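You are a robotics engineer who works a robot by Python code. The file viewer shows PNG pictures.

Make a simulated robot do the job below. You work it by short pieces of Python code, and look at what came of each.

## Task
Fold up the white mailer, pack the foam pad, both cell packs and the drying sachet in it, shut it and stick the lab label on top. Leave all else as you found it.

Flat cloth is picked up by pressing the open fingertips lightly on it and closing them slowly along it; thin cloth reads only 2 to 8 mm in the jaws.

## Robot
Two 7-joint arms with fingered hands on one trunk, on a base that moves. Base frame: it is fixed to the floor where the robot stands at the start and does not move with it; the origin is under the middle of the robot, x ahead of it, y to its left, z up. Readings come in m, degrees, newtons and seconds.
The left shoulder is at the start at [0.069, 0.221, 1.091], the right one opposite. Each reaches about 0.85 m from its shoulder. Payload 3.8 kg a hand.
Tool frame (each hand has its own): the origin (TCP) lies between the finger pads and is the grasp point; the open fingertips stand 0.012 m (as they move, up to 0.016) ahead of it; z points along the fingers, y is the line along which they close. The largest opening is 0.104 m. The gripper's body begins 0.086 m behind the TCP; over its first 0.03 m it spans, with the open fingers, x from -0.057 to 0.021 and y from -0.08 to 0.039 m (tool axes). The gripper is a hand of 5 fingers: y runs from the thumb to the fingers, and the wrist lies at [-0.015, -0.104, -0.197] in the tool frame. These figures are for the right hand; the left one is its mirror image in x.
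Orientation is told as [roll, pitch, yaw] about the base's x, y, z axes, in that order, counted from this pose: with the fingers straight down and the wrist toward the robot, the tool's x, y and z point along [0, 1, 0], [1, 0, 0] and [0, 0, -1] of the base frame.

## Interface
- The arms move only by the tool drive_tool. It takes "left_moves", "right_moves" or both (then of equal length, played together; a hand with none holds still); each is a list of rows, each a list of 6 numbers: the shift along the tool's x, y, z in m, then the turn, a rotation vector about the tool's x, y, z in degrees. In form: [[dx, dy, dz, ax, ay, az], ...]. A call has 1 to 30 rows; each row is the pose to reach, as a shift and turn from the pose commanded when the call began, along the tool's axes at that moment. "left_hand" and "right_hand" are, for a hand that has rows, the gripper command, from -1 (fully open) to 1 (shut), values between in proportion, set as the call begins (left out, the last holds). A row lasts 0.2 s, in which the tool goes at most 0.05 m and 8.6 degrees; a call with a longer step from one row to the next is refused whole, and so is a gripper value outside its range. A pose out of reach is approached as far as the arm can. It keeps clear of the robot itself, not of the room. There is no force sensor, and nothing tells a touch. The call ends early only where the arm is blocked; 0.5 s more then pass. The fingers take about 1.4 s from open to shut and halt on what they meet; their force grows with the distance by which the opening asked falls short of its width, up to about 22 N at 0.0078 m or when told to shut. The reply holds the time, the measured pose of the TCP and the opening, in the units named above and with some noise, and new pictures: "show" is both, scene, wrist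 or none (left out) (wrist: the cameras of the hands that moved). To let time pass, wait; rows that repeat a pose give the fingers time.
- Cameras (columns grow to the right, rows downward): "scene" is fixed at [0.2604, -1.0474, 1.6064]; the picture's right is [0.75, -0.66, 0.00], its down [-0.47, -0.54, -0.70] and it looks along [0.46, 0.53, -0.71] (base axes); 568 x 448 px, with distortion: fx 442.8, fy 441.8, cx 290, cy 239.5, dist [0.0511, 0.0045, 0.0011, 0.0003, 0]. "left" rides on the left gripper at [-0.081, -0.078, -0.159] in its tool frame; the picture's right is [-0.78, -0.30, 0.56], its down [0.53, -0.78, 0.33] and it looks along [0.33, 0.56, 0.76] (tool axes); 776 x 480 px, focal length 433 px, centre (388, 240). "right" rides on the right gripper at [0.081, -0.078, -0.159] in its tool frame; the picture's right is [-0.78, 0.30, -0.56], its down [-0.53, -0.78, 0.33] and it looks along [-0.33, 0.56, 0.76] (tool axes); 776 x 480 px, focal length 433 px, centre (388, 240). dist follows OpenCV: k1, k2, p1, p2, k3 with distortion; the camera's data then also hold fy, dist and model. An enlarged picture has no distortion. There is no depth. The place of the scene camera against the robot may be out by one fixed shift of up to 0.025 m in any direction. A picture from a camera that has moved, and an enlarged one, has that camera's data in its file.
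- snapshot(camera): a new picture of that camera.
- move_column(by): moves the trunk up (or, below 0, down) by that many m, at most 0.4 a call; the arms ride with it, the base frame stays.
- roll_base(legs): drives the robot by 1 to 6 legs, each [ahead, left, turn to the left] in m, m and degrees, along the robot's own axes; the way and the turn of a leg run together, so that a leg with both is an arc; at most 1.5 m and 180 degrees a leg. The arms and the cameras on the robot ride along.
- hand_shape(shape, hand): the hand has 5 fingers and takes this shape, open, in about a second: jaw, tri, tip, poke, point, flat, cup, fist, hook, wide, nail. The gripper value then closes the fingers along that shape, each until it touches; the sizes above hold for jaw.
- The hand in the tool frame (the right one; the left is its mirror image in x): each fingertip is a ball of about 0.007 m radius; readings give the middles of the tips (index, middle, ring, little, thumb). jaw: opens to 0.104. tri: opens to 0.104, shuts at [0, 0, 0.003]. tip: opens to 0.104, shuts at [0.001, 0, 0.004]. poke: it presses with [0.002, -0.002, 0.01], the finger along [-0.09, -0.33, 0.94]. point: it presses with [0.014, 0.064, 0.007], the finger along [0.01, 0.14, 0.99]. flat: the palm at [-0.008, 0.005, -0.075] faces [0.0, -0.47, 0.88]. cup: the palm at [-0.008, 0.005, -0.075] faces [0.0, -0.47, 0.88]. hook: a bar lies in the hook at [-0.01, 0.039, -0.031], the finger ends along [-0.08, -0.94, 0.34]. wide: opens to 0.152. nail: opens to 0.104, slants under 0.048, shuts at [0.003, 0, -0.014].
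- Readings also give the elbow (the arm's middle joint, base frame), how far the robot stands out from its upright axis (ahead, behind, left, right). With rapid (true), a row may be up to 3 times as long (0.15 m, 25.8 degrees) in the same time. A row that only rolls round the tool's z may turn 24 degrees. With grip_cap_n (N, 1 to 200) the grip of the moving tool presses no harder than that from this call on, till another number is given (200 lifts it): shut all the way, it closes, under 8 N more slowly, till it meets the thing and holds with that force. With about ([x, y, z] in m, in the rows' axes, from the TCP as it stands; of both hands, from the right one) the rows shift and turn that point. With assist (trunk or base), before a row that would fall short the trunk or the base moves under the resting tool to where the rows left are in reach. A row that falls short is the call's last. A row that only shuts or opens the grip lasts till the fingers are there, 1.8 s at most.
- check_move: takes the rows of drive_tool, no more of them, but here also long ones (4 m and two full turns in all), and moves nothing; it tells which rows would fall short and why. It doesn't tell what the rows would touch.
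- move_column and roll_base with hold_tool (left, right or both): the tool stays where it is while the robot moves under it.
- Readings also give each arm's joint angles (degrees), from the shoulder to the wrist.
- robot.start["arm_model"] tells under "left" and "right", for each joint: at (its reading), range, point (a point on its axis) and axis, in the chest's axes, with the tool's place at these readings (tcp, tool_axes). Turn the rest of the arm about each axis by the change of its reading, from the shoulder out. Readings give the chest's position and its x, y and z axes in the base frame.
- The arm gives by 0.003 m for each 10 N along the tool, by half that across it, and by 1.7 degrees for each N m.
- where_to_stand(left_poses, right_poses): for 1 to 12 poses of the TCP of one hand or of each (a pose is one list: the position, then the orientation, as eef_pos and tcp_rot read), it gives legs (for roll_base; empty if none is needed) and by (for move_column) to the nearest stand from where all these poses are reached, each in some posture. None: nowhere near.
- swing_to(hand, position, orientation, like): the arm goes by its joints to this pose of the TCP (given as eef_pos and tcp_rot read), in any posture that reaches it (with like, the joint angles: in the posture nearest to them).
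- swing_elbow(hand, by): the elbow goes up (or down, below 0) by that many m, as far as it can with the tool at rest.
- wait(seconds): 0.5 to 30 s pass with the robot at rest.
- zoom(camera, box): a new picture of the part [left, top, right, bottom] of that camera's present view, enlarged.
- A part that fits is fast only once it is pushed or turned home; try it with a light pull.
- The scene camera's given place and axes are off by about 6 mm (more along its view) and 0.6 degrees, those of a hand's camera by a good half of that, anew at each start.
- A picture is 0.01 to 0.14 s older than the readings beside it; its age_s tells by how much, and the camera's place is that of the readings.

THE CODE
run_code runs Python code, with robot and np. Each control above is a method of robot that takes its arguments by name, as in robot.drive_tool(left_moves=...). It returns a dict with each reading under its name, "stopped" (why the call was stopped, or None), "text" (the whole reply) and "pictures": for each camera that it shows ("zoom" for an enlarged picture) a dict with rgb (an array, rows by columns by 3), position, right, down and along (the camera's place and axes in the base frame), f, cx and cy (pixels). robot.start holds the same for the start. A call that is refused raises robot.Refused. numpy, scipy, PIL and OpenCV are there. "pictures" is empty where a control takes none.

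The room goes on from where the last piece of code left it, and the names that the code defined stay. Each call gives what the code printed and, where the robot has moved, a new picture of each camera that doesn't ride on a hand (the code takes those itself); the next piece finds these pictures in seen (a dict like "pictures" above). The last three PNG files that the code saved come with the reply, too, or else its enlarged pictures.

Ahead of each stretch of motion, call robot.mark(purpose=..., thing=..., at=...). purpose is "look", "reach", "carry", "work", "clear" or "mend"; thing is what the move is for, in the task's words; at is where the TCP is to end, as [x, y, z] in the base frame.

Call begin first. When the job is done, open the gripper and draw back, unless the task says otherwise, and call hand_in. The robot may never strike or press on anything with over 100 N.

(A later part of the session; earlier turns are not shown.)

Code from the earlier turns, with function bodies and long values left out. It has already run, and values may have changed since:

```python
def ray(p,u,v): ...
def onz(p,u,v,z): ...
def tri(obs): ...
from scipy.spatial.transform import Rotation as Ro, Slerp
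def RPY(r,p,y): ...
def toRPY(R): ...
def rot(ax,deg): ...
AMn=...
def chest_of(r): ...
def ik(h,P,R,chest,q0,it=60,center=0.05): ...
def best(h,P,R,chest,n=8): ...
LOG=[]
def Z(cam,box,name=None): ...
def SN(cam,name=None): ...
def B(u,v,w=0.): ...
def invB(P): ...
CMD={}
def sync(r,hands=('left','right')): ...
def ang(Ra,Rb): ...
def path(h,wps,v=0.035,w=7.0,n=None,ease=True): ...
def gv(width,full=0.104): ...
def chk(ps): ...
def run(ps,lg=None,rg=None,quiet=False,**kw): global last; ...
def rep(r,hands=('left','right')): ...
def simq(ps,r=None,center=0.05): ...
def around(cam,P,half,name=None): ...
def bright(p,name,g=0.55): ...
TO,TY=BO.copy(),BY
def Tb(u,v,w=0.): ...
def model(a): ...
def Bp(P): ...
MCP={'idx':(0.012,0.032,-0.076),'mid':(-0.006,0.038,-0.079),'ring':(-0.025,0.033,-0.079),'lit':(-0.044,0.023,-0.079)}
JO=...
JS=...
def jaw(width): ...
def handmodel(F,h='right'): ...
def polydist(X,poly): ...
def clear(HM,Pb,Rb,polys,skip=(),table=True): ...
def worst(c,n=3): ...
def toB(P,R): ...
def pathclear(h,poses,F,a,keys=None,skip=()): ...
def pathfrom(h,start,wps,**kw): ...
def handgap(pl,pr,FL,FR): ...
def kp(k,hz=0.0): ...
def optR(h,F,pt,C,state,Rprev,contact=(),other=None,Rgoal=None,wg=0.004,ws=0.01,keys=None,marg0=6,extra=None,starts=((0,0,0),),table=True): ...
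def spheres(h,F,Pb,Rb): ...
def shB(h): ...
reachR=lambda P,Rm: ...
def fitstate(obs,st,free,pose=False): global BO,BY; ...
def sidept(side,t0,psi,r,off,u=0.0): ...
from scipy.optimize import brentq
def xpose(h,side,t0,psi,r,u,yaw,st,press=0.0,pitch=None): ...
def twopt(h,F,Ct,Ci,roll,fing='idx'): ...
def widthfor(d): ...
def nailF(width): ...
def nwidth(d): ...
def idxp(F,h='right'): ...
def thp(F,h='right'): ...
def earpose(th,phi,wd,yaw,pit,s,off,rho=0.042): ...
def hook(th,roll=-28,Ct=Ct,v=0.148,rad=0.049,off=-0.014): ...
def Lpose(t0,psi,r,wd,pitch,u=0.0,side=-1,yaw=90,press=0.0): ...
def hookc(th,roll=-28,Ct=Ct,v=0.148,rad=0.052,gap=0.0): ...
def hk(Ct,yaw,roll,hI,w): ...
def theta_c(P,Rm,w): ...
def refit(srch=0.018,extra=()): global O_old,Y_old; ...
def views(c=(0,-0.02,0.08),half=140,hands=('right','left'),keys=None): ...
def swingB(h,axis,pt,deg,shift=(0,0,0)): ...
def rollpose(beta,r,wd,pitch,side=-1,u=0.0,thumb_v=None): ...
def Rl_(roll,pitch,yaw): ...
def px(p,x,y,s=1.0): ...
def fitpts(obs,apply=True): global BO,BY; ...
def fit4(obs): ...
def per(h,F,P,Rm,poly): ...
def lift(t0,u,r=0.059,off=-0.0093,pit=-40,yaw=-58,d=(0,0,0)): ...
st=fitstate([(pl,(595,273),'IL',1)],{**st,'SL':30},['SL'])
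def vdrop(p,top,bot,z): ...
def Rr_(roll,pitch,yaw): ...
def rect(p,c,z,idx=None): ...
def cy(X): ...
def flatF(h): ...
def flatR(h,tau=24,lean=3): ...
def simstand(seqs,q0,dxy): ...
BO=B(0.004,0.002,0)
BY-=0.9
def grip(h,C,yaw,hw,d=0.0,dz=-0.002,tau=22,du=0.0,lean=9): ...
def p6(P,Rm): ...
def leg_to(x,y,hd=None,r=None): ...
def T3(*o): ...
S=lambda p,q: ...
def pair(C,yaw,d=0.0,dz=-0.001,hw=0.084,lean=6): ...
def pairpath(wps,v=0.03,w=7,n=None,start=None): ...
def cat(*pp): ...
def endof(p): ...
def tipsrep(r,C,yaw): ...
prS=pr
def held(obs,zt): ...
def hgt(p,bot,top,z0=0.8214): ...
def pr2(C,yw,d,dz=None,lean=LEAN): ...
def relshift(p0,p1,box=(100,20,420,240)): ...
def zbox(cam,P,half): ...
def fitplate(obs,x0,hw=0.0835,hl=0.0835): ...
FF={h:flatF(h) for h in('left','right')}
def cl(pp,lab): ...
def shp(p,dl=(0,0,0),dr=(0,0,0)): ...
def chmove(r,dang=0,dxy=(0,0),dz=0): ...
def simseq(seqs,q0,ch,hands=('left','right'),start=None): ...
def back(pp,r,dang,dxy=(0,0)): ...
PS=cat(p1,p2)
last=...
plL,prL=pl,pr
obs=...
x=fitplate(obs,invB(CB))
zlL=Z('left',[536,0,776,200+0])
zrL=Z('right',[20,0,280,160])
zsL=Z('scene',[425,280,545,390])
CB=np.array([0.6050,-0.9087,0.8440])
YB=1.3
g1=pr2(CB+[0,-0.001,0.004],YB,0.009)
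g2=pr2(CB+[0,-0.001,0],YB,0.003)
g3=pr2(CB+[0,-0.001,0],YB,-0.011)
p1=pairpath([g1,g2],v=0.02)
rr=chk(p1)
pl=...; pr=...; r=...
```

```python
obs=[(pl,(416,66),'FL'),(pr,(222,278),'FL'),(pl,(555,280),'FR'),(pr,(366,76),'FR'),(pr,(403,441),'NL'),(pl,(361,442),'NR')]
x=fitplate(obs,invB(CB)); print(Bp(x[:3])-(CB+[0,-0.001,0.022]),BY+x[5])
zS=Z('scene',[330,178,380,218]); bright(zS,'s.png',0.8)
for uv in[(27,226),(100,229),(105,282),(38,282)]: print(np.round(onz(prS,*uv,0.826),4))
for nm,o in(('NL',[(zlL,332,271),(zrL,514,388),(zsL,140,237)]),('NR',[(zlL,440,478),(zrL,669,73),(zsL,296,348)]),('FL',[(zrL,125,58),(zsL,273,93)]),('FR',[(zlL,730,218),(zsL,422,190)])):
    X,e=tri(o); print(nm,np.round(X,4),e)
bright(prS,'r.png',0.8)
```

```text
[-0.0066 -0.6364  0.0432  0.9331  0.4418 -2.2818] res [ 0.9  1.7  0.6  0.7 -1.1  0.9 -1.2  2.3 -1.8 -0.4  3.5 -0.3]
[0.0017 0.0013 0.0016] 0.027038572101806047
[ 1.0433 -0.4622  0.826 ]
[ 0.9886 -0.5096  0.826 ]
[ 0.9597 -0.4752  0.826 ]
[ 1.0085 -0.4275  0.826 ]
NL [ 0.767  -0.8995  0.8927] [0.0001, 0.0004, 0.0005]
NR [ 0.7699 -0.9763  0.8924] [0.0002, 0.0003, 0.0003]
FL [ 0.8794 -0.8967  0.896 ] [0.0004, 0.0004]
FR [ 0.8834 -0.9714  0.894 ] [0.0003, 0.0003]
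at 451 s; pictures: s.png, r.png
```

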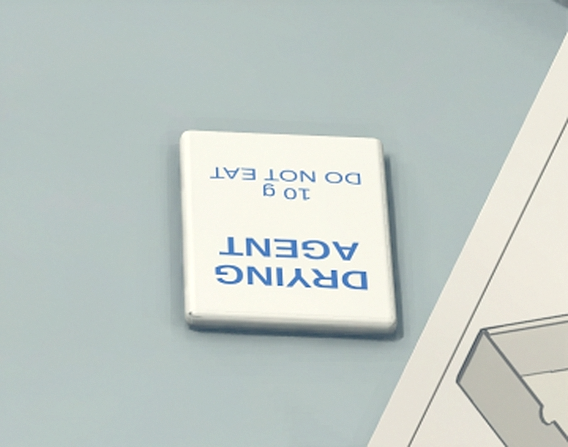

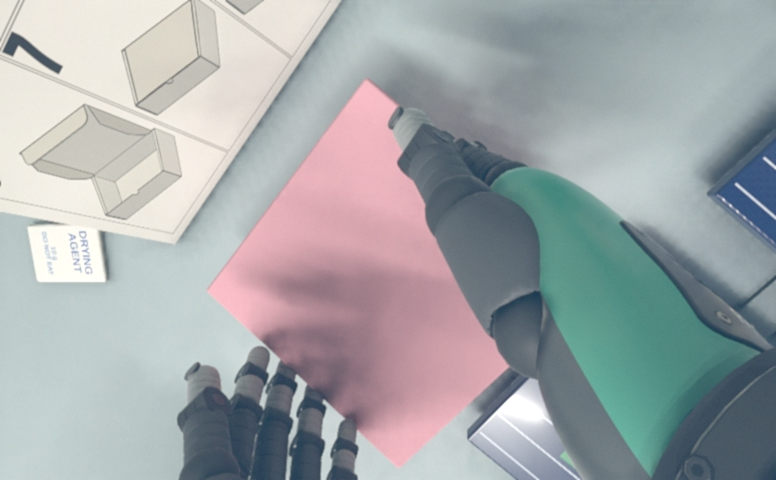

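```python
SC={}
for nm,o in(('far-left',[(zS,181,130),(prS,38,282)]),('far-right',[(zS,381,138),(prS,27,226)]),('near-right',[(zS,398,322),(prS,100,229)]),('near-left',[(zS,186,313),(prS,105,282)])):
    X,e=tri(o); SC[nm]=onz(*o[0],0.8275); print(nm,np.round(X,4),e,np.round(SC[nm],4))
print('thick',hgt(zS,(290,331),(290,318)))
ps=SN('scene')
print('card bottom-left',tri([(ps,359,225),(prS,175,244)]),onz(ps,359,225,0.8214))
zc=Z('scene',[340,95,470,240]); bright(zc,'s.png',0.7)
```

```text
far-left [ 1.0089 -0.4266  0.8235] [0.0014, 0.0014] [ 1.0034 -0.4312  0.8275]
far-right [ 1.0441 -0.4611  0.823 ] [0.0015, 0.0015] [ 1.0377 -0.466   0.8275]
near-right [ 0.9806 -0.5201  0.8377] [0.001, 0.001] [ 0.9894 -0.5143  0.8275]
near-left [ 0.9612 -0.4729  0.8214] [0.0014, 0.0014] [ 0.9544 -0.4789  0.8275]
thick 0.0039000000000000003
card bottom-left (array([ 0.9338, -0.5433,  0.8185]), [0.001, 0.001]) [ 0.9307 -0.5463  0.8214]
at 451 s; pictures: s.png
```

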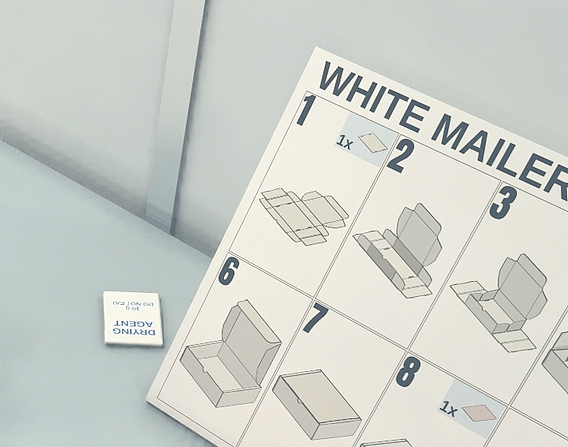

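```python
SCc=np.array([0.997,-0.472,0.8285])
def Rs(yaw,phi,pitch=0): return RPY(0,0,yaw)@rot([0,1,0],-phi)@rot([1,0,0],pitch)
for yaw,phi in((45,0),(45,25),(45,35),(-45,0)):
    Rm=Rs(yaw,phi); print(yaw,phi,'wrist',np.round(SCc+Rm@np.array([-0.015,-0.104,-0.197]),3),'cam',np.round(SCc+Rm@np.array([.081,-.078,-.159]),3))
    w=robot.where_to_stand(right_poses=[p6(SCc,Rm)]); print(w['text'])
# chest pose against column height, from the log
seenz={}
for r_ in [robot.start]+LOG:
    if 'chest position' in r_:
        cp,cR=chest_of(r_); x0,y0,h0=r_['robot x, y, heading']; d=rot([0,0,1],-h0)@(cp-[x0,y0,0]); seenz[round(d[2],2)]=(np.round(d,3).tolist(),round(float(np.degrees(np.arcsin(-cR[2,0]))),1),r_.get('trunk travel left (down, up)'))
for k in sorted(seenz): print(k,seenz[k])
```

```text
45 0 wrist [ 0.934 -0.556  1.026] cam [ 0.885 -0.47   0.988]
legs: [[0.225, 0.15, 0.0], [0.0, 0.0, 15.0]]
by: -0.1
45 25 wrist [ 0.874 -0.496  1.013] cam [ 0.842 -0.428  0.938]
legs: [[0.225, 0.075, 0.0], [0.0, 0.0, 15.0]]
by: -0.1
45 35 wrist [ 0.852 -0.474  0.998] cam [ 0.83  -0.416  0.912]
legs: [[0.15, 0.15, 0.0], [0.0, 0.0, 15.0]]
by: -0.1
-45 0 wrist [ 0.913 -0.409  1.026] cam [ 0.999 -0.36   0.988]
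legs: [[0.225, 0.15, 0.0], [0.0, 0.0, 15.0]]
by: -0.1
1.1 ([0.028, -0.002, 1.099], 11.9, [-0.175, 0.281])
1.2 ([-0.005, 0.001, 1.203], 5.1, [-0.274, 0.182])
1.21 ([-0.004, 0.002, 1.205], 5.0, [-0.275, 0.182])
at 451 s; pictures: scene
```

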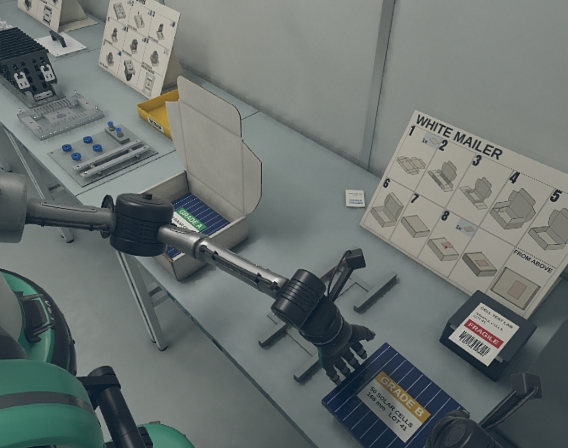

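```python
zb=Z('scene',[0,170,350,446]); bright(zb,'s.png',0.6)
ps=SN('scene')
for uv in((156,343),(68,238)): print(np.round(onz(ps,*uv,0),3))
print(Tb(0,0),TY, last['stands out'], robot.start['stands out'])
for uv in((130,243),(310,447)): print('edge',np.round(onz(ps,*uv,0.8214),3))
print('corner',np.round(onz(plL,358,428,0.8214),3))
print(AMn['right']['pt'][:2],AMn['right']['rng'])
```

```text
[ 0.499  0.055 -0.   ]
[0.479 0.884 0.   ]
[ 0.6682 -0.2375  0.8244] 2.121846955479223 [0.568, 0.339, 0.333, 0.565] [0.506, 0.316, 0.354, 0.51]
edge [ 0.468 -0.219  0.821]
edge [ 0.467 -0.854  0.821]
corner [ 0.489 -1.031  0.821]
[[ 0.0397 -0.152   0.0002]
 [ 0.0397 -0.221   0.0002]] [[ -66.  170.]
 [ -23.  147.]
 [-147.  147.]
 [   2.  144.]
 [-164.  164.]
 [-115.  115.]
 [-172.  172.]]
at 451 s; pictures: s.png
```

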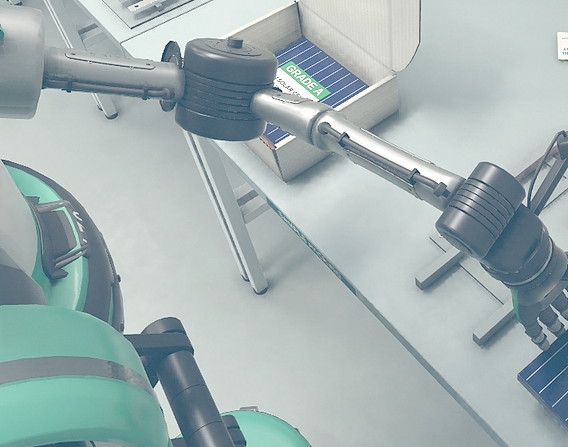

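```python
def chest_at(x,y,hd,z):
    f=(1.203-z)/0.104; Q=rot([0,0,1],hd); return np.array([x,y,0])+Q@np.array([-0.005+0.033*f,0,z]),Q@rot([0,1,0],5.1+6.8*f)
q0={h:last[h+'_joint angles'] for h in('left','right')}
for sx in((0.133,-0.575,2.6),(0.19,-0.50,12),(0.2,-0.47,15),(0.2,-0.52,20),(0.2,-0.42,10)):
    print('=====',sx)
    ch=chest_at(*sx,1.203)
    for h in('left','right'):
        for nm,w in(('hi',0.105),('lo',0.03)):
            b=best(h,*pr2(B(0.002,0,w),BY,-0.011)[h],ch,n=5); print('  ',h,nm,b[:1])
    for z in(1.2,1.1):
        ch=chest_at(*sx,z)
        for phi in(25,35):
            print('   sachet z',z,phi,best('right',SCc,Rs(45,phi),ch,n=5)[:1])
```

```text
===== (0.133, -0.575, 2.6)
   left hi [(32, array([  7.,  68.,   6., 112.,  89., -77., 107.]), array([ 0.18, -0.08,  1.09]))]
   left lo [(35, array([  3.,  76.,  -7., 109.,  92., -59., 102.]), array([ 0.17, -0.07,  1.12]))]
   right hi [(20, array([  95.,   -3.,  -95.,   83., -112.,   60.,    1.]), array([ 0.47, -0.74,  1.2 ]))]
   right lo [(20, array([  85.,   -3.,  -97.,   80., -121.,   56.,    1.]), array([ 0.46, -0.73,  1.15]))]
   sachet z 1.2 25 []
   sachet z 1.2 35 []
   sachet z 1.1 25 []
   sachet z 1.1 35 []
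===== (0.19, -0.5, 12)
   left hi [(20, array([ 54.,  76., -51., 124., -89.,  62., -59.]), array([0.2 , 0.01, 1.15]))]
   left lo [(23, array([ 15.,  56., -17., 121.,  72., -73., 114.]), array([ 0.19, -0.03,  1.04]))]
   right hi [(28, array([ 102.,   22., -101.,  116., -117.,   62.,   21.]), array([ 0.56, -0.73,  1.23]))]
   right lo [(31, array([  86.,   22.,  -99.,  113., -132.,   63.,   19.]), array([ 0.56, -0.73,  1.15]))]
   sachet z 1.2 25 []
   sachet z 1.2 35 []
   sachet z 1.1 25 [(27, array([ 83.,   4., -46.,  31.,  31., -51., -20.]), array([ 0.58, -0.64,  1.02]))]
   sachet z 1.1 35 [(34, array([ 92.,  11., -88.,  40.,  47., -45.,   2.]), array([ 0.59, -0.67,  1.04]))]
===== (0.2, -0.47, 15)
   left hi [(18, array([-33., 125.,  26., 126., -64.,  29., -62.]), array([0.24, 0.01, 1.32]))]
   left lo [(21, array([ 77.,  70., -89., 123., -98.,  47., -54.]), array([0.22, 0.04, 1.16]))]
   right hi [(6, array([  20.,   -9.,  -35.,  125.,    2., -109.,  138.]), array([ 0.37, -0.59,  0.93]))]
   right lo [(22, array([ 105.,   25., -118.,  122.,   50.,  -53., -145.]), array([ 0.58, -0.7 ,  1.23]))]
   sachet z 1.2 25 []
   sachet z 1.2 35 []
   sachet z 1.1 25 [(47, array([ 84.,  24., -68.,  52.,  47., -52.,  -6.]), array([ 0.6 , -0.69,  1.02]))]
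   sachet z 1.1 35 [(0, array([  74.,   20.,  -52.,   58., -157.,   57.,  172.]), array([ 0.59, -0.67,  0.98]))]
===== (0.2, -0.52, 20)
   left hi [(26, array([ 55.,  64., -50., 118.,  89., -70., 116.]), array([ 0.19, -0.02,  1.12]))]
   left lo [(29, array([ 33.,  55., -35., 115.,  76., -71., 110.]), array([ 0.18, -0.05,  1.05]))]
   right hi [(24, array([  89.,   28.,  -90.,  120., -125.,   74.,   22.]), array([ 0.6 , -0.73,  1.17]))]
   right lo [(27, array([  95.,   25., -108.,  117., -132.,   61.,   32.]), array([ 0.6 , -0.71,  1.19]))]
   sachet z 1.2 25 []
   sachet z 1.2 35 []
   sachet z 1.1 25 [(46, array([ 78.,  23., -55.,  54.,  36., -58.,  -6.]), array([ 0.62, -0.7 ,  1.  ]))]
   sachet z 1.1 35 [(50, array([ 95.,  27., -96.,  58.,  45., -49.,  15.]), array([ 0.63, -0.71,  1.06]))]
===== (0.2, -0.42, 10)
   left hi [(11, array([  45.,   67.,  -43.,  133., -103.,   69.,  -42.]), array([0.25, 0.08, 1.11]))]
   left lo [(14, array([-49., 124.,  30., 130.,  78., -24., 151.]), array([0.31, 0.06, 1.28]))]
   right hi [(15, array([ 120.,   30., -118.,  129.,   65.,  -48., -154.]), array([ 0.54, -0.71,  1.3 ]))]
   right lo [(18, array([  83.,   36.,  -99.,  126., -135.,   63.,   16.]), array([ 0.54, -0.74,  1.14]))]
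   sachet z 1.2 25 []
   sachet z 1.2 35 []
   sachet z 1.1 25 [(35, array([ 73.,  12., -34.,  49.,  27., -58., -26.]), array([ 0.57, -0.62,  0.97]))]
   sachet z 1.1 35 [(47, array([ 86.,  24., -78.,  56.,  41., -48.,  -2.]), array([ 0.59, -0.67,  1.02]))]
at 451 s; pictures: none, as the robot has not moved
```

```python
D=-0.011
x0,y0,h0=last['robot x, y, heading']; tgt=(0.135,-0.535,2.6); dang=tgt[2]-h0; dxy=(tgt[0]-x0,tgt[1]-y0)
def backC(C,yw,f=1.0):
    o=np.array([x0,y0,0]); Q=rot([0,0,1],-dang*f); return o+Q@(C-o-f*np.array([dxy[0],dxy[1],0])),yw-dang*f
Cend=B(-0.022,0.0,0.106); Cb,Yb=backC(Cend,BY+1); print(Cb,Yb)
def packu(C,yw): return np.round([invB(C+rot([0,0,1],yw)@np.array([.0835,s*.0835,0]))[:2] for s in(1,-1)],3).tolist()
for f in(1,.5,0): print(f,packu(*backC(Cend,BY+1,f)))
k1=pr2(CB+[-0.003,0.01,0.045],YB,D); k2=pr2(np.array([0.585,-0.66,0.925]),-2,D); k3=pr2(Cb,Yb,D)
PS=pairpath([k1,k2,k3],v=0.024); print(len(PS['left']))
for h in PS: print(h,min(pathclear(h,PS[h],FF[h],st,keys=['IL','IR','F','B','lid','DL','DR','tuck','SL','SR']),key=lambda a:a[2]))
rr=chk(PS); print(leg_to(*tgt))
```

```text
[ 0.5992 -0.3828  0.9304] -5.591191400031624
1 [[0.101, -0.04], [0.078, -0.205]]
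0.5 [[0.084, 0.023], [0.074, -0.143]]
0 [[0.06, 0.085], [0.063, -0.082]]
28
left ('SR', 'ring_tip', 22)
right ('table', 'mid_tip', 42)
every row is in reach
left fingertips at the last pose, as now bent (base frame): [[0.633, -0.304, 0.943], [0.618, -0.303, 0.925], [0.594, -0.3, 0.926], [0.563, -0.298, 0.941], [0.644, -0.302, 0.996]]
right fingertips at the last pose, as now bent (base frame): [[0.617, -0.465, 0.941], [0.6, -0.463, 0.922], [0.576, -0.46, 0.924], [0.548, -0.455, 0.939], [0.627, -0.469, 0.993]]
[np.float64(-0.0026), np.float64(0.0399), 8.9]
at 451 s; pictures: scene
```

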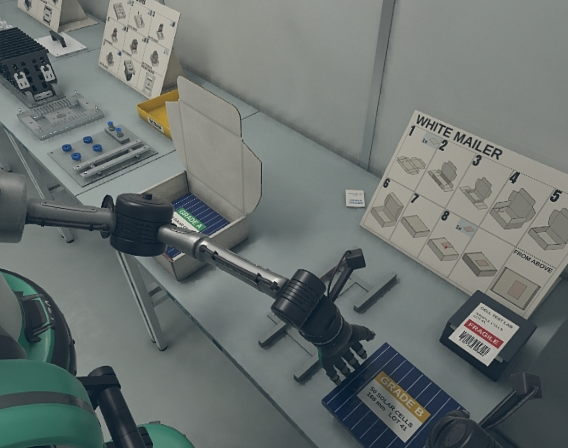

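```python
k1=pr2(CB+[-0.003,0.01,0.045],YB,D); k2=pr2(np.array([0.59,-0.62,0.925]),2,D); k3=pr2(B(-0.004,-0.03,0.106),BY+1,D); k4=pr2(B(0.0,-0.002,0.098),BY+1,D); k5=pr2(B(0.001,-0.001,0.030),BY+1,D)
PS=pairpath([k1,k2,k3,k4,k5],n=30)
rr=chk(PS); simq(PS)
```

```text
every row is in reach
left fingertips at the last pose, as now bent (base frame): [[0.61, -0.19, 0.867], [0.595, -0.191, 0.849], [0.571, -0.192, 0.85], [0.54, -0.195, 0.865], [0.621, -0.186, 0.92]]
right fingertips at the last pose, as now bent (base frame): [[0.619, -0.352, 0.865], [0.602, -0.352, 0.846], [0.578, -0.353, 0.848], [0.549, -0.352, 0.863], [0.629, -0.354, 0.917]]
left end [-23.  53.  32. 116.  79. -75. 101.] worst (9, 1, array([ 49., -14., -53.,  81.,  18., -85., 157.])) emax 0.0000 elbow zmin 0.94
right end [ 51. -19. -64.  72.  28. -75. 150.] worst (3, 26, array([ 57., -20., -63.,  75.,  33., -81., 153.])) emax 0.0000 elbow zmin 1.00
at 451 s; pictures: scene
```

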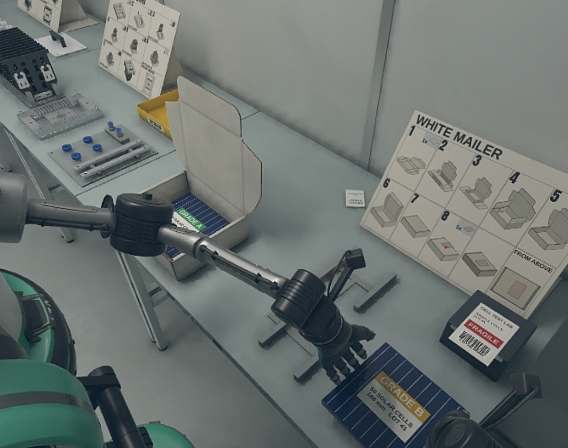

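```python
PS=pairpath([k1,k2,k3,k4],n=30)
for h in PS: print(h,min(pathclear(h,PS[h],FF[h],st,keys=['IL','IR','F','B','lid','DL','DR','tuck','SL','SR']),key=lambda a:a[2]))
rr=chk(PS)
if 'every row' in rr['text']:
    r=run(PS,quiet=True); tipsrep(r,BO,BY)
    pl=SN('left'); pr=SN('right'); bright(pl,'l.png',0.7); bright(pr,'r.png',0.7)
```

```text
left ('SR', 'mid_tip', 20)
right ('SR', 'mid_tip', 21)
every row is in reach
left fingertips at the last pose, as now bent (base frame): [[0.609, -0.191, 0.935], [0.594, -0.192, 0.917], [0.57, -0.193, 0.918], [0.539, -0.196, 0.933], [0.619, -0.187, 0.988]]
right fingertips at the last pose, as now bent (base frame): [[0.618, -0.353, 0.933], [0.601, -0.353, 0.914], [0.577, -0.353, 0.916], [0.548, -0.353, 0.931], [0.628, -0.355, 0.985]]
left err [-0.4  8.2  0.1] tips [[27, 89, 111], [10, 89, 93], [-13, 89, 94], [-44, 87, 110]] defl [ 0.8  0.  -0.8 -0.1] q [-19, 55, 39, 119, 82, -86, 106]
right err [ 0.3 -7.7 -3.1] tips [[30, -92, 107], [13, -92, 90], [-12, -91, 89], [-42, -91, 105]] defl [1.1 1.2 1.4 0.7] q [82, -13, -83, 76, 59, -69, 168]
at 458 s; pictures: scene, l.png, r.png
```

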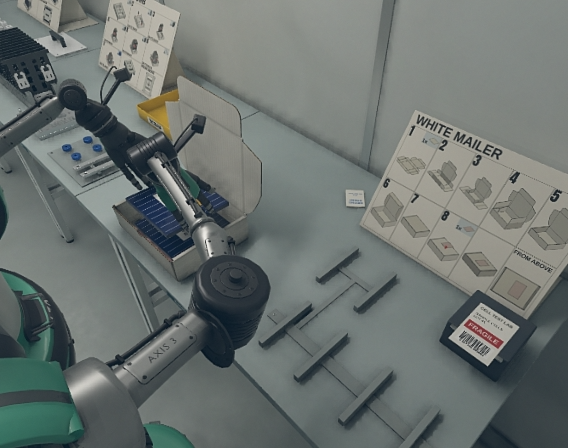

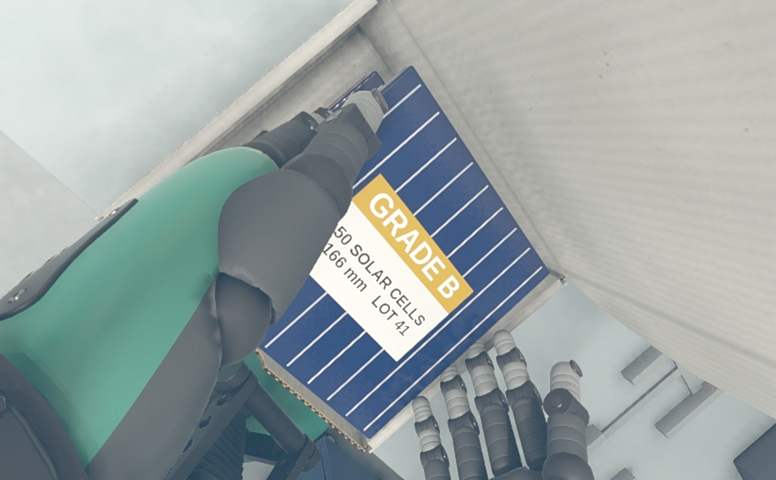

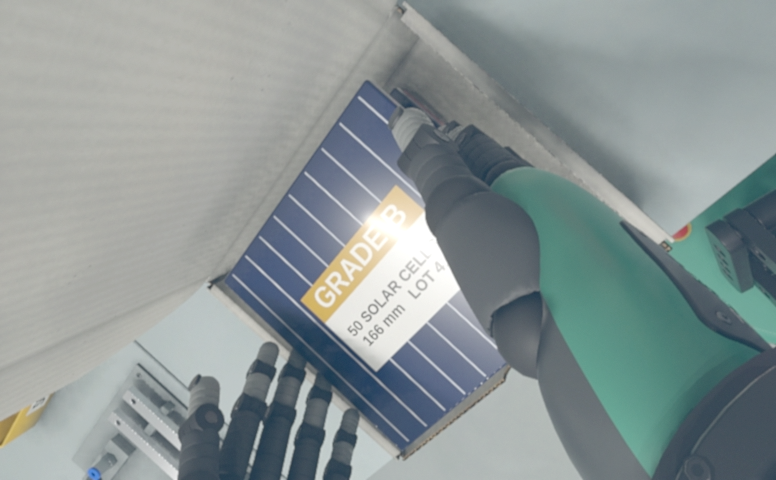

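```python
obs=[(pl,(412,65),'FL'),(pr,(222,281),'FL'),(pl,(550,274),'FR'),(pr,(367,79),'FR'),(pr,(402,451),'NL'),(pl,(368,440),'NR')]
x=fitplate(obs,[0,0,0.1])
```

```text
[ 0.0017 -0.0008  0.1014  2.2952  2.5173  0.5161] res [ 1.2  2.1  0.2  1.1 -1.3  0.3 -0.9  1.6 -1.1 -0.9  1.   0.1]
at 458 s; pictures: none, as the robot has not moved
```

```python
w2=shp(pr2(B(0.0005,-0.001,0.040),BY+1.2,D),(0,0,-.002),(0,0,.002))
w3=shp(pr2(B(0.0005,-0.001,0.0295),BY+1.2,D),(0,0,-.002),(0,0,.002))
p1=pairpath([w2],v=0.014); p2=pairpath([w3],n=3,start=endof(p1)); PS=cat(p1,p2)
r=run(PS,quiet=True); tipsrep(r,BO,BY)
if not r['stopped']:
    c8=pr2(B(0.0005,-0.0008,0.0300),BY+1,0.007,lean=9)
    p1=pairpath([c8],n=4); ph={h:[p1[h][-1]]*4 for h in p1}
    robot.mark(purpose='clear',thing='second cell pack',at=pr2(B(0,0,0.11),BY,0.007)['right'][0].tolist())
    r=run(cat(p1,ph),lg=-1,rg=-1,quiet=True); tipsrep(r,BO,BY)
pl=SN('left'); pr=SN('right'); bright(pl,'l.png',0.7); bright(pr,'r.png',0.7)
```

```text
left err [-0.3  7.7  1. ] tips [[27, 90, 42], [11, 88, 24], [-14, 87, 25], [-45, 87, 40]] defl [ 0.8  2.1  1.6 -0.1] q [-22, 50, 33, 117, 76, -78, 101]
right err [-2.6 -6.7 -1.1] tips [[28, -89, 43], [11, -90, 24], [-12, -90, 25], [-42, -89, 40]] defl [1.1 0.8 0.2 0.8] q [76, -13, -89, 73, 55, -63, 168]
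left err [-2.8  0.8  0.5] tips [[24, 97, 41], [9, 100, 23], [-16, 91, 26], [-48, 95, 40]] defl [ 0.8 -1.   6.1 -0.1] q [-23, 52, 32, 118, 73, -78, 101]
right err [-4.   0.8  0.9] tips [[28, -95, 41], [10, -93, 22], [-14, -92, 23], [-45, -96, 37]] defl [1.1 5.1 5.9 0.6] q [77, -15, -90, 72, 54, -66, 167]
at 463 s; pictures: scene, l.png, r.png
```

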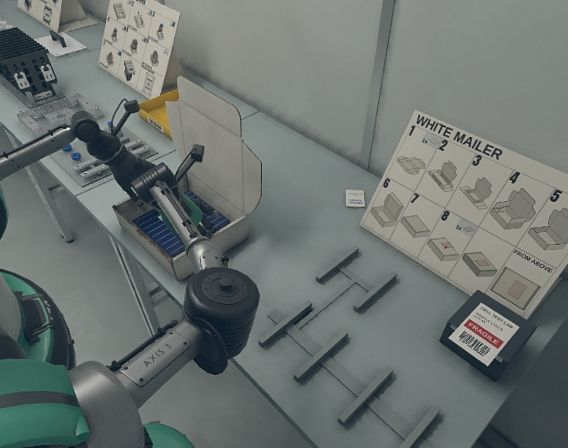

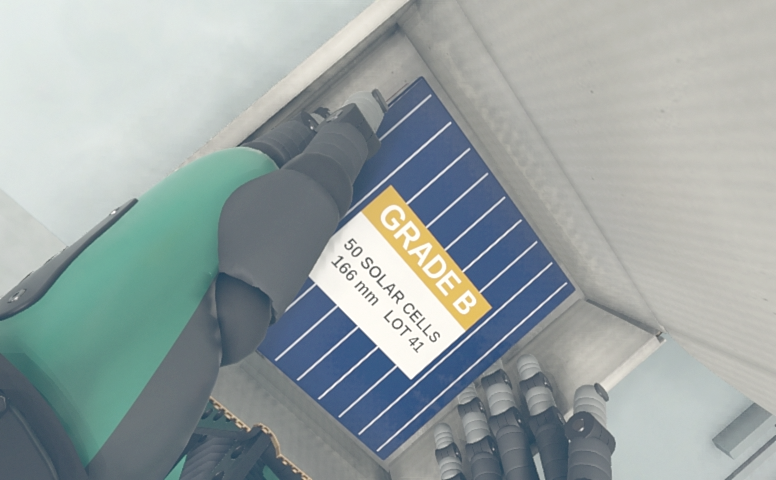

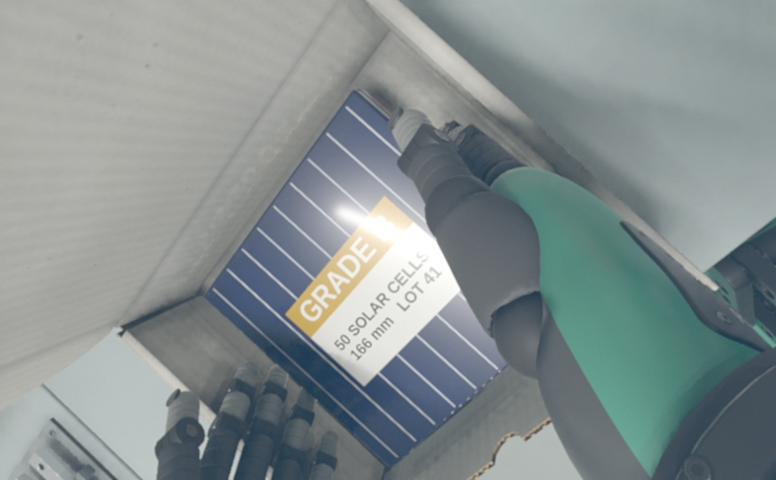

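```python
obs=[(pl,(422,75),'FL'),(pr,(205,295),'FL'),(pl,(577,290),'FR'),(pr,(355,88),'FR'),(pr,(387,467),'NL'),(pl,(383,460),'NR')]
x=fitplate(obs,[0,0,0.03])
o_,d_=ray(zc,317,46); CT=o_+d_*(-0.541-o_[1])/d_[1]; print('card top-left',CT)
CARD=np.array([[0.932,-0.545,0.8214],CT,CT+[0.015,-0.42,0],[0.947,-0.965,0.8214]])
print(MCP); print(JS); print(JO)
def segd(a,b,poly,n=12): return polydist(np.linspace(a,b,n),poly).min()
def armclear(h,poses,q,ch,polys,F):
    HM=handmodel(F,h); out=[]
    for P,Rm in poses:
        q,e,mg,pts=ik(h,P,Rm,ch,q,it=25); c=worst(clear(HM,*toB(P,Rm),polys),1)[0]
        fa=min((round((segd(invB(pts[3]),invB(pts[5]),p)-0.045)*1000),k) for k,p in polys.items())
        out.append((c,fa,round(mg),round(e*1000)))
    return out,q
def PL(a,card=True):
    d={k:v for k,v in model(a).items() if k in('IL','IR','F','B','lid','DL','DR','tuck','SL','SR')}
    if card: d['card']=invB(CARD)
    return d
STAND=(0.2,-0.51,18); ch=chest_at(*STAND,1.10)
RS=Rs(45,20)
b=best('right',SCc,RS,ch,n=10); print(b[:4])
```

```text
[0.0004 0.0033 0.0336 0.0838 0.5293 0.4006] res [ 1.9  1.4 -0.1  0.5 -1.5  0.2 -1.   4.3 -0.4 -0.8  0.7  0.4]
card top-left [ 1.0831 -0.541   1.0827]
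{'idx': (0.012, 0.032, -0.076), 'mid': (-0.006, 0.038, -0.079), 'ring': (-0.025, 0.033, -0.079), 'lit': (-0.044, 0.023, -0.079)}
{'idx': [(0.009, 0.02, -0.035), (0.007, 0.013, -0.012), (0.006, 0.007, 0.004)], 'mid': [(-0.009, 0.033, -0.032), (-0.011, 0.02, -0.008), (-0.011, 0.007, 0.004)], 'ring': [(-0.027, 0.028, -0.035), (-0.027, 0.018, -0.013), (-0.027, 0.008, 0)], 'lit': [(-0.044, 0.018, -0.046), (-0.043, 0.014, -0.027), (-0.042, 0.01, -0.012)], 'th': [(0.002, -0.027, -0.05), (0, -0.016, -0.018), (0, -0.008, 0.003)]}
{'idx': [(0.008, 0.045, -0.036), (0.006, 0.053, -0.014), (0.006, 0.059, 0.003)], 'mid': [(-0.01, 0.064, -0.041), (-0.011, 0.065, -0.013), (-0.011, 0.059, 0.004)], 'ring': [(-0.027, 0.056, -0.042), (-0.028, 0.06, -0.017), (-0.028, 0.06, 0)], 'lit': [(-0.044, 0.043, -0.053), (-0.043, 0.052, -0.035), (-0.043, 0.057, -0.019)], 'th': [(0.002, -0.046, -0.053), (0, -0.057, -0.02), (0, -0.059, 0.002)]}
[(46, array([ 91.,  24., -81.,  48.,  61., -49.,  -3.]), array([ 0.62, -0.7 ,  1.04])), (44, array([ 82.,  21., -60.,  48.,  47., -55.,  -8.]), array([ 0.61, -0.69,  1.01])), (41, array([ 78.,  18., -47.,  48.,  37., -58., -13.]), array([ 0.61, -0.68,  0.99])), (31, array([ 71.,   8., -20.,  48.,  17., -63., -24.]), array([ 0.59, -0.65,  0.97]))]
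at 463 s; pictures: none, as the robot has not moved
```

```python
def axesR(y,z):
    z=np.array(z,float); z/=np.linalg.norm(z); y=np.array(y,float); y-=z*(y@z); y/=np.linalg.norm(y); return np.c_[np.cross(y,z),y,z]
x0,y0,h0=last['robot x, y, heading']
def now_from(stand,P,Rm,dz=0):
    Q=rot([0,0,1],h0-stand[2]); return np.array([x0,y0,dz])+Q@(np.array(P)-[stand[0],stand[1],0]),Q@Rm
M1=(np.array([0.73,-0.63,0.93]),RS)
R1=now_from(STAND,*M1,dz=0.1); print(R1[0],toRPY(R1[1]),ang(R1[1],CMD['right'][1]))
Lp=now_from((0,0,0),[0.39,0.25,1.08],axesR([1,0,0],[0,-1,-0.25])); print(Lp[0])
u1=pr2(B(-0.003,-0.001,0.098),BY+1,0.008,lean=9)
p1=pairpath([u1],v=0.025)
from scipy.spatial.transform import Slerp
def mixR(A,B_,f): return A@Ro.from_rotvec(Ro.from_matrix(A.T@B_).as_rotvec()*f).as_matrix()
Rm_=(u1['right'][0]+[-0.015,-0.13,0.05],mixR(u1['right'][1],R1[1],0.25))
Lm_=(u1['left'][0]+[-0.03,-0.01,0.05],mixR(u1['left'][1],Lp[1],0.3))
s0=endof(p1); N=max(len(pathfrom('right',s0['right'],[Rm_,R1],v=0.045,w=8)),len(pathfrom('left',s0['left'],[Lm_,Lp],v=0.045,w=8)))
p2={'right':pathfrom('right',s0['right'],[Rm_,R1],n=N,v=0.045,w=8),'left':pathfrom('left',s0['left'],[Lm_,Lp],n=N,v=0.045,w=8)}
PS=cat(p1,p2); print(len(PS['left']))
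for h in PS:
    o,q=armclear(h,PS[h],np.array(last[h+'_joint angles']),chest_of(last),PL(st),FF[h]); print(h,o,np.round(q))
print(handgap([toB(*p) for p in PS['left']],[toB(*p) for p in PS['right']],FF['left'],FF['right']))
rr=chk(PS)
```

```text
[ 0.5669 -0.9024  1.03  ] [-20.    0.   20.7] 120.94116339340611
[ 0.5483 -0.3692  1.08  ]
23
left [(('IL', 'mid', 7), (170, 'SL'), 25, 0), (('IL', 'mid', 11), (180, 'tuck'), 24, 0), (('IL', 'mid_tip', 14), (183, 'tuck'), 24, 0), (('IL', 'mid_tip', 23), (185, 'tuck'), 23, 0), (('IL', 'ring_tip', 29), (193, 'tuck'), 22, 0), (('IL', 'ring_tip', 36), (202, 'tuck'), 21, 0), (('IL', 'ring_tip', 43), (212, 'tuck'), 20, 0), (('IL', 'ring_tip', 52), (221, 'tuck'), 19, 0), (('IL', 'ring_tip', 62), (228, 'F'), 18, 0), (('IL', 'ring_tip', 73), (231, 'F'), 17, 0), (('lid', 'idx_tip', 77), (227, 'F'), 17, 0), (('lid', 'idx_tip', 72), (222, 'F'), 16, 0), (('lid', 'idx_tip', 69), (216, 'F'), 16, 0), (('lid', 'idx_tip', 65), (210, 'F'), 16, 0), (('lid', 'mid_tip', 63), (203, 'F'), 16, 0), (('lid', 'mid_tip', 59), (197, 'F'), 16, 0), (('lid', 'mid_tip', 56), (190, 'F'), 17, 0), (('lid', 'mid_tip', 54), (183, 'F'), 17, 0), (('lid', 'mid_tip', 52), (177, 'F'), 18, 0), (('lid', 'mid_tip', 51), (171, 'F'), 18, 0), (('lid', 'mid_tip', 50), (165, 'F'), 19, 0), (('lid', 'mid_tip', 50), (160, 'F'), 20, 0), (('lid', 'mid_tip', 50), (155, 'F'), 20, 0)] [ -9.  31.  34. 124. 103. -72.  31.]
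right [(('IR', 'mid', 5), (172, 'SR'), 6, 0), (('IR', 'mid', 8), (176, 'tuck'), 4, 0), (('IR', 'mid_tip', 12), (178, 'tuck'), 3, 0), (('IR', 'mid_tip', 20), (181, 'tuck'), 3, 0), (('SR', 'ring_tip', 25), (185, 'tuck'), 7, 0), (('SR', 'mid_tip', 44), (191, 'tuck'), 11, 0), (('DR', 'idx_tip', 70), (200, 'tuck'), 16, 0), (('DR', 'idx_tip', 70), (213, 'tuck'), 21, 0), (('DR', 'th_tip', 76), (227, 'tuck'), 26, 0), (('DR', 'th_tip', 85), (242, 'tuck'), 28, 0), (('DR', 'th_tip', 100), (258, 'tuck'), 30, 0), (('DR', 'th_tip', 121), (273, 'DR'), 32, 0), (('DR', 'th_tip', 144), (288, 'DR'), 33, 0), (('DR', 'th_tip', 170), (306, 'DR'), 29, 0), (('DR', 'th_tip', 196), (325, 'DR'), 26, 0), (('table', 'mid_tip', 209), (346, 'DR'), 23, 0), (('table', 'mid_tip', 213), (368, 'DR'), 21, 0), (('table', 'mid_tip', 217), (390, 'DR'), 19, 0), (('table', 'mid_tip', 220), (413, 'DR'), 17, 0), (('table', 'mid_tip', 222), (436, 'DR'), 16, 0), (('table', 'idx_tip', 222), (458, 'DR'), 15, 0), (('table', 'idx_tip', 221), (479, 'DR'), 15, 0), (('table', 'idx_tip', 220), (499, 'DR'), 15, 0)] [ 85.  80. -76. 129.  60. -66.  20.]
((133, 'th', 'th'), 0)
every row is in reach
left fingertips at the last pose, as now bent (base frame): [[0.644, -0.358, 1.098], [0.655, -0.359, 1.076], [0.643, -0.351, 1.055], [0.627, -0.327, 1.037], [0.607, -0.338, 1.131]]
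right fingertips at the last pose, as now bent (base frame): [[0.648, -0.85, 1.05], [0.663, -0.87, 1.049], [0.661, -0.891, 1.063], [0.649, -0.912, 1.084], [0.599, -0.831, 1.062]]
at 463 s; pictures: scene
```

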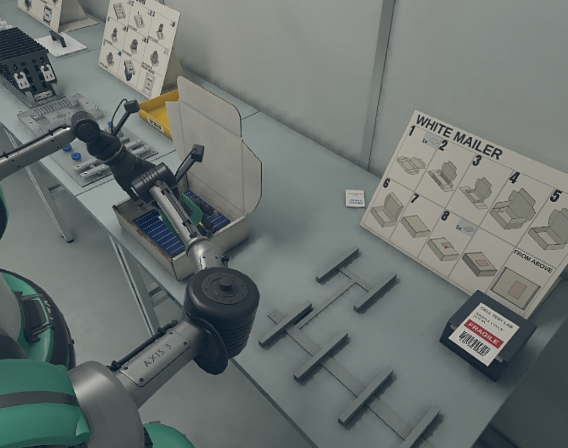

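```python
M1=(np.array([0.78,-0.59,0.93]),RS); R1=now_from(STAND,*M1,dz=0.1)
p2={'right':pathfrom('right',s0['right'],[Rm_,R1],n=N,v=0.045,w=8),'left':pathfrom('left',s0['left'],[Lm_,Lp],n=N,v=0.045,w=8)}
PS=cat(p1,p2); rr=chk(PS)
if 'every row' in rr['text']:
    robot.mark(purpose='reach',thing='drying sachet',at=SCc.tolist())
    r=run(PS,quiet=True)
    if not r['stopped']:
        try: r=robot.hand_shape(shape='jaw',hand='both')
        except robot.Refused as e:
            print(e); robot.hand_shape(shape='jaw',hand='right'); r=robot.hand_shape(shape='jaw',hand='left')
        last=r; print(r['left_shape'],r['right_shape'],r['left_width'],r['right_width'])
        r=robot.roll_base(legs=[leg_to(*STAND)]); last=r; print(r['stopped'],r['robot x, y, heading'])
        if not r['stopped']:
            r=robot.move_column(by=-0.1); last=r; print(r['stopped'],r['chest position'])
        sync(r); rep(r)
        pr=SN('right'); bright(pr,'r.png',0.7)
```

```text
every row is in reach
left fingertips at the last pose, as now bent (base frame): [[0.644, -0.358, 1.098], [0.655, -0.359, 1.076], [0.643, -0.351, 1.055], [0.627, -0.327, 1.037], [0.607, -0.338, 1.131]]
right fingertips at the last pose, as now bent (base frame): [[0.709, -0.834, 1.05], [0.725, -0.854, 1.05], [0.723, -0.875, 1.063], [0.711, -0.896, 1.084], [0.661, -0.815, 1.062]]
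no such shape or hand
jaw jaw 0.0965 0.1032
None [0.1823, -0.498, 16.9]
None [0.2106, -0.489, 1.101]
t 473.3 stopped: None
  left box [-0.1018  0.1344  0.1594] err mm [0. 0. 0.] ang 0.0 w 0.0992 q [-7, 28, 41, 130, 106, -74, 32] elb [ 0.08 -0.14  0.85]
     idx [-0.0436  0.1462  0.165 ] mid [-0.0462  0.1494  0.1488] thumb [-0.158   0.1161  0.1597]
  right box [ 0.1621 -0.3213  0.1082] err mm [0. 0. 0.] ang 0.0 w 0.1032 q [69, 69, -49, 124, 56, -76, 17] elb [ 0.51 -0.91  1.04]
     idx [ 0.2025 -0.2781  0.1037] mid [ 0.2139 -0.2906  0.1091] thumb [ 0.1189 -0.3613  0.1063]
at 473 s; pictures: scene, r.png
```

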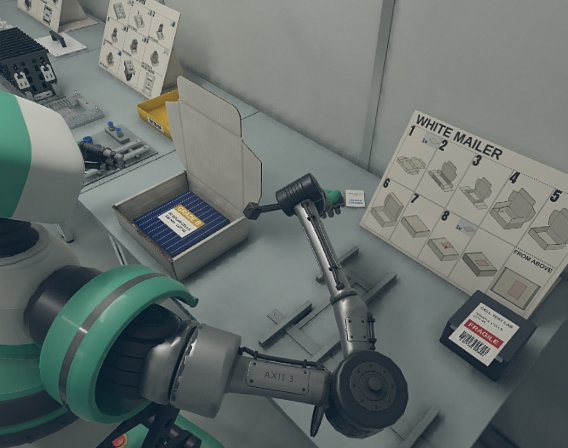

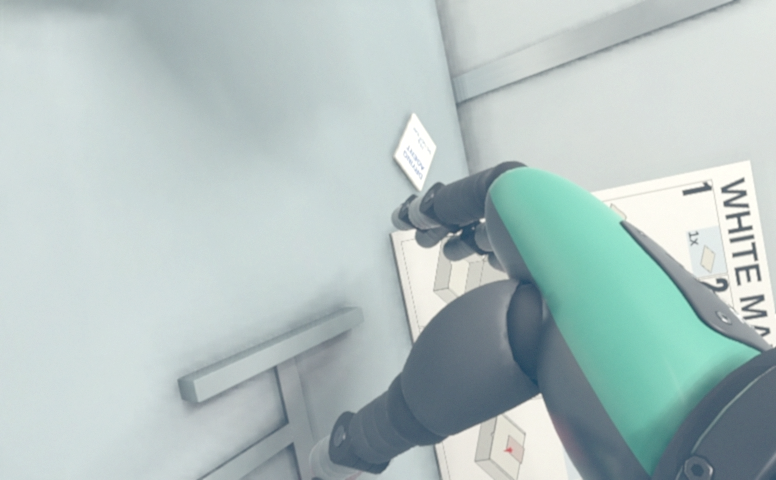

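```python
zr=Z('right',[345,108,485,195]); bright(zr,'r.png',0.8)
for nm,o in(('far-left',[(zS,181,130),(pr,414,113),(prS,38,282)]),('far-right',[(zS,381,138),(pr,437,147)]),('near-right',[(zS,398,322),(pr,419,190)]),('near-left',[(zS,186,313),(pr,394,155),(prS,105,282)])):
    X,e=tri(o); print(nm,np.round(X,4),e,np.round(onz(*o[1],0.827),4))
```

```text
far-left [ 1.0078 -0.428   0.824 ] [0.0008, 0.0015, 0.0021] [ 1.0006 -0.431   0.827 ]
far-right [ 1.0407 -0.4638  0.8244] [0.0001, 0.0001] [ 1.0357 -0.4649  0.827 ]
near-right [ 0.9964 -0.5094  0.8193] [0.0007, 0.0007] [ 0.9829 -0.511   0.827 ]
near-left [ 0.9606 -0.4737  0.8215] [0.0007, 0.0014, 0.0021] [ 0.9506 -0.4765  0.827 ]
at 473 s; pictures: r.png
```

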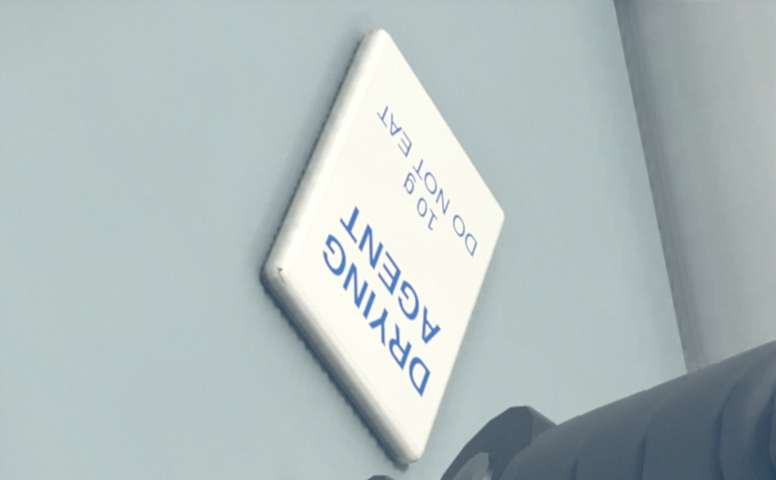

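```python
SCc=np.array([0.998,-0.470,0.8214+0.0068])
Fs=jaw(0.068); a_,b_=idxp(Fs),thp(Fs); mid=(a_+b_)/2
pt_=brentq(lambda p:(Rs(43,28,p)@(a_-b_))[2],-15,15); RS=Rs(43,28,pt_); print(pt_,np.round(RS@(np.array(Fs['mid'][-1])-a_),4))
G0=(SCc-RS@mid,RS)
wps=[(np.array([0.885,-0.505,0.905]),RS),(G0[0]+[-0.025,0.0,0.045],RS),(G0[0]+[-0.003,0,0.028],RS)]
PS={'right':path('right',wps,v=0.035)}
o,q=armclear('right',PS['right']+[G0],np.array(last['right_joint angles']),chest_of(last),PL(st),jaw(0.092)); print(o,np.round(q))
rr=chk({'right':PS['right']+[G0]})
```

```text
-2.915903901999787 [ 0.0105 -0.0112  0.0074]
[(('DR', 'palm_tip', 92), (138, 'DR'), 24, 0), (('DR', 'cam', 78), (116, 'DR'), 28, 0), (('DR', 'cam', 51), (93, 'DR'), 34, 0), (('DR', 'cam', 21), (71, 'DR'), 40, 0), (('DR', 'cam', -7), (52, 'DR'), 45, 0), (('DR', 'cam', -8), (48, 'DR'), 48, 0), (('DR', 'cam', 19), (57, 'DR'), 51, 0), (('card', 'th_tip', 40), (69, 'DR'), 55, 0), (('card', 'th_tip', 30), (77, 'DR'), 50, 0), (('table', 'th_tip', 27), (83, 'DR'), 46, 0), (('table', 'th_tip', -1), (83, 'DR'), 44, 0)] [ 83.  21. -65.  48.  40. -50.  -4.]
every row is in reach
right fingertips at the last pose, as now bent (base frame): [[1.038, -0.427, 0.826], [1.049, -0.438, 0.833], [1.057, -0.448, 0.845], [1.058, -0.454, 0.868], [0.957, -0.513, 0.825]]
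at 473 s; pictures: scene
```

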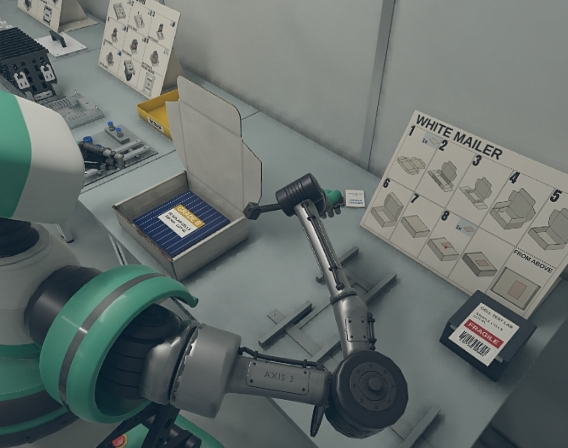

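```python
RSa=Rs(43,16,0); RSb=Rs(43,20,-1)
wps=[(np.array([0.85,-0.555,0.925]),RSa),(np.array([0.925,-0.505,0.905]),RSb),(G0[0]+[-0.02,0.0,0.047],RS),(G0[0]+[-0.002,0,0.028],RS)]
PS={'right':path('right',wps,v=0.033)}
o,q=armclear('right',PS['right']+[G0],np.array(last['right_joint angles']),chest_of(last),PL(st),jaw(0.092)); print(o,np.round(q))
rr=chk({'right':PS['right']+[G0]})
```

```text
[(('table', 'idx_tip', 98), (145, 'DR'), 25, 0), (('DR', 'cam', 84), (135, 'DR'), 30, 0), (('DR', 'cam', 64), (126, 'DR'), 37, 0), (('DR', 'cam', 46), (120, 'DR'), 44, 0), (('DR', 'cam', 28), (107, 'DR'), 46, 0), (('DR', 'cam', 21), (97, 'DR'), 48, 0), (('DR', 'cam', 28), (93, 'DR'), 50, 0), (('DR', 'cam', 41), (87, 'DR'), 53, 0), (('card', 'th_tip', 34), (81, 'DR'), 53, 0), (('card', 'th_tip', 28), (79, 'DR'), 49, 0), (('table', 'th_tip', 27), (83, 'DR'), 46, 0), (('table', 'th_tip', -1), (83, 'DR'), 44, 0)] [ 83.  21. -66.  48.  40. -50.  -3.]
every row is in reach
right fingertips at the last pose, as now bent (base frame): [[1.038, -0.427, 0.826], [1.049, -0.438, 0.833], [1.057, -0.448, 0.845], [1.058, -0.454, 0.868], [0.957, -0.513, 0.825]]
at 473 s; pictures: scene
```

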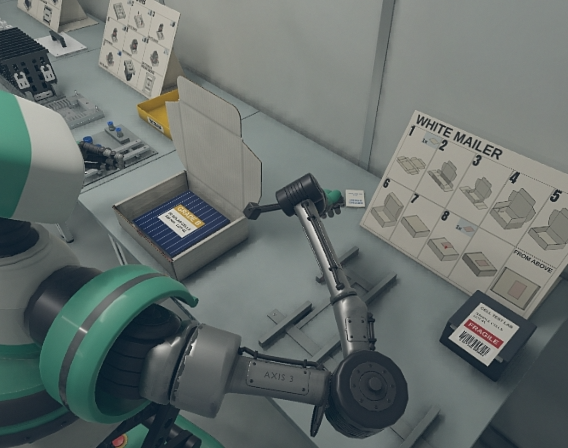

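```python
WS=[(np.array([0.862,-0.568,0.925]),RSa),(np.array([0.932,-0.512,0.908]),RSb),(G0[0]+[-0.02,0.0,0.047],RS),(G0[0]+[-0.002,0,0.028],RS)]
PS={'right':path('right',WS,v=0.033)}
o,q=armclear('right',PS['right'],np.array(last['right_joint angles']),chest_of(last),PL(st),jaw(0.092)); print(min(a[0][2] for a in o),[a[0] for a in o])
r=run(PS,rg=gv(0.092))
pr=SN('right'); bright(pr,'r.png',0.8)
ps=around('scene',SCc,50,'s.png')
```

```text
27 [('table', 'idx_tip', 98), ('DR', 'cam', 88), ('DR', 'cam', 71), ('card', 'ring_tip', 60), ('card', 'ring_tip', 39), ('card', 'ring_tip', 29), ('card', 'lit_tip', 32), ('DR', 'cam', 44), ('card', 'th_tip', 32), ('card', 'th_tip', 29), ('table', 'th_tip', 27)]
t 476.6 stopped: None
  right box [ 0.4014 -0.2162  0.0312] err mm [ 0.4 -1.2 -4.5] ang 0.4 w 0.0916 q [82, 21, -60, 51, 37, -54, -6] elb [ 0.6  -0.69  1.01]
     idx [ 0.4374 -0.1817  0.0257] mid [ 0.4484 -0.1902  0.034 ] thumb [ 0.3629 -0.2533  0.0261]
at 477 s; pictures: scene, r.png, s.png
```

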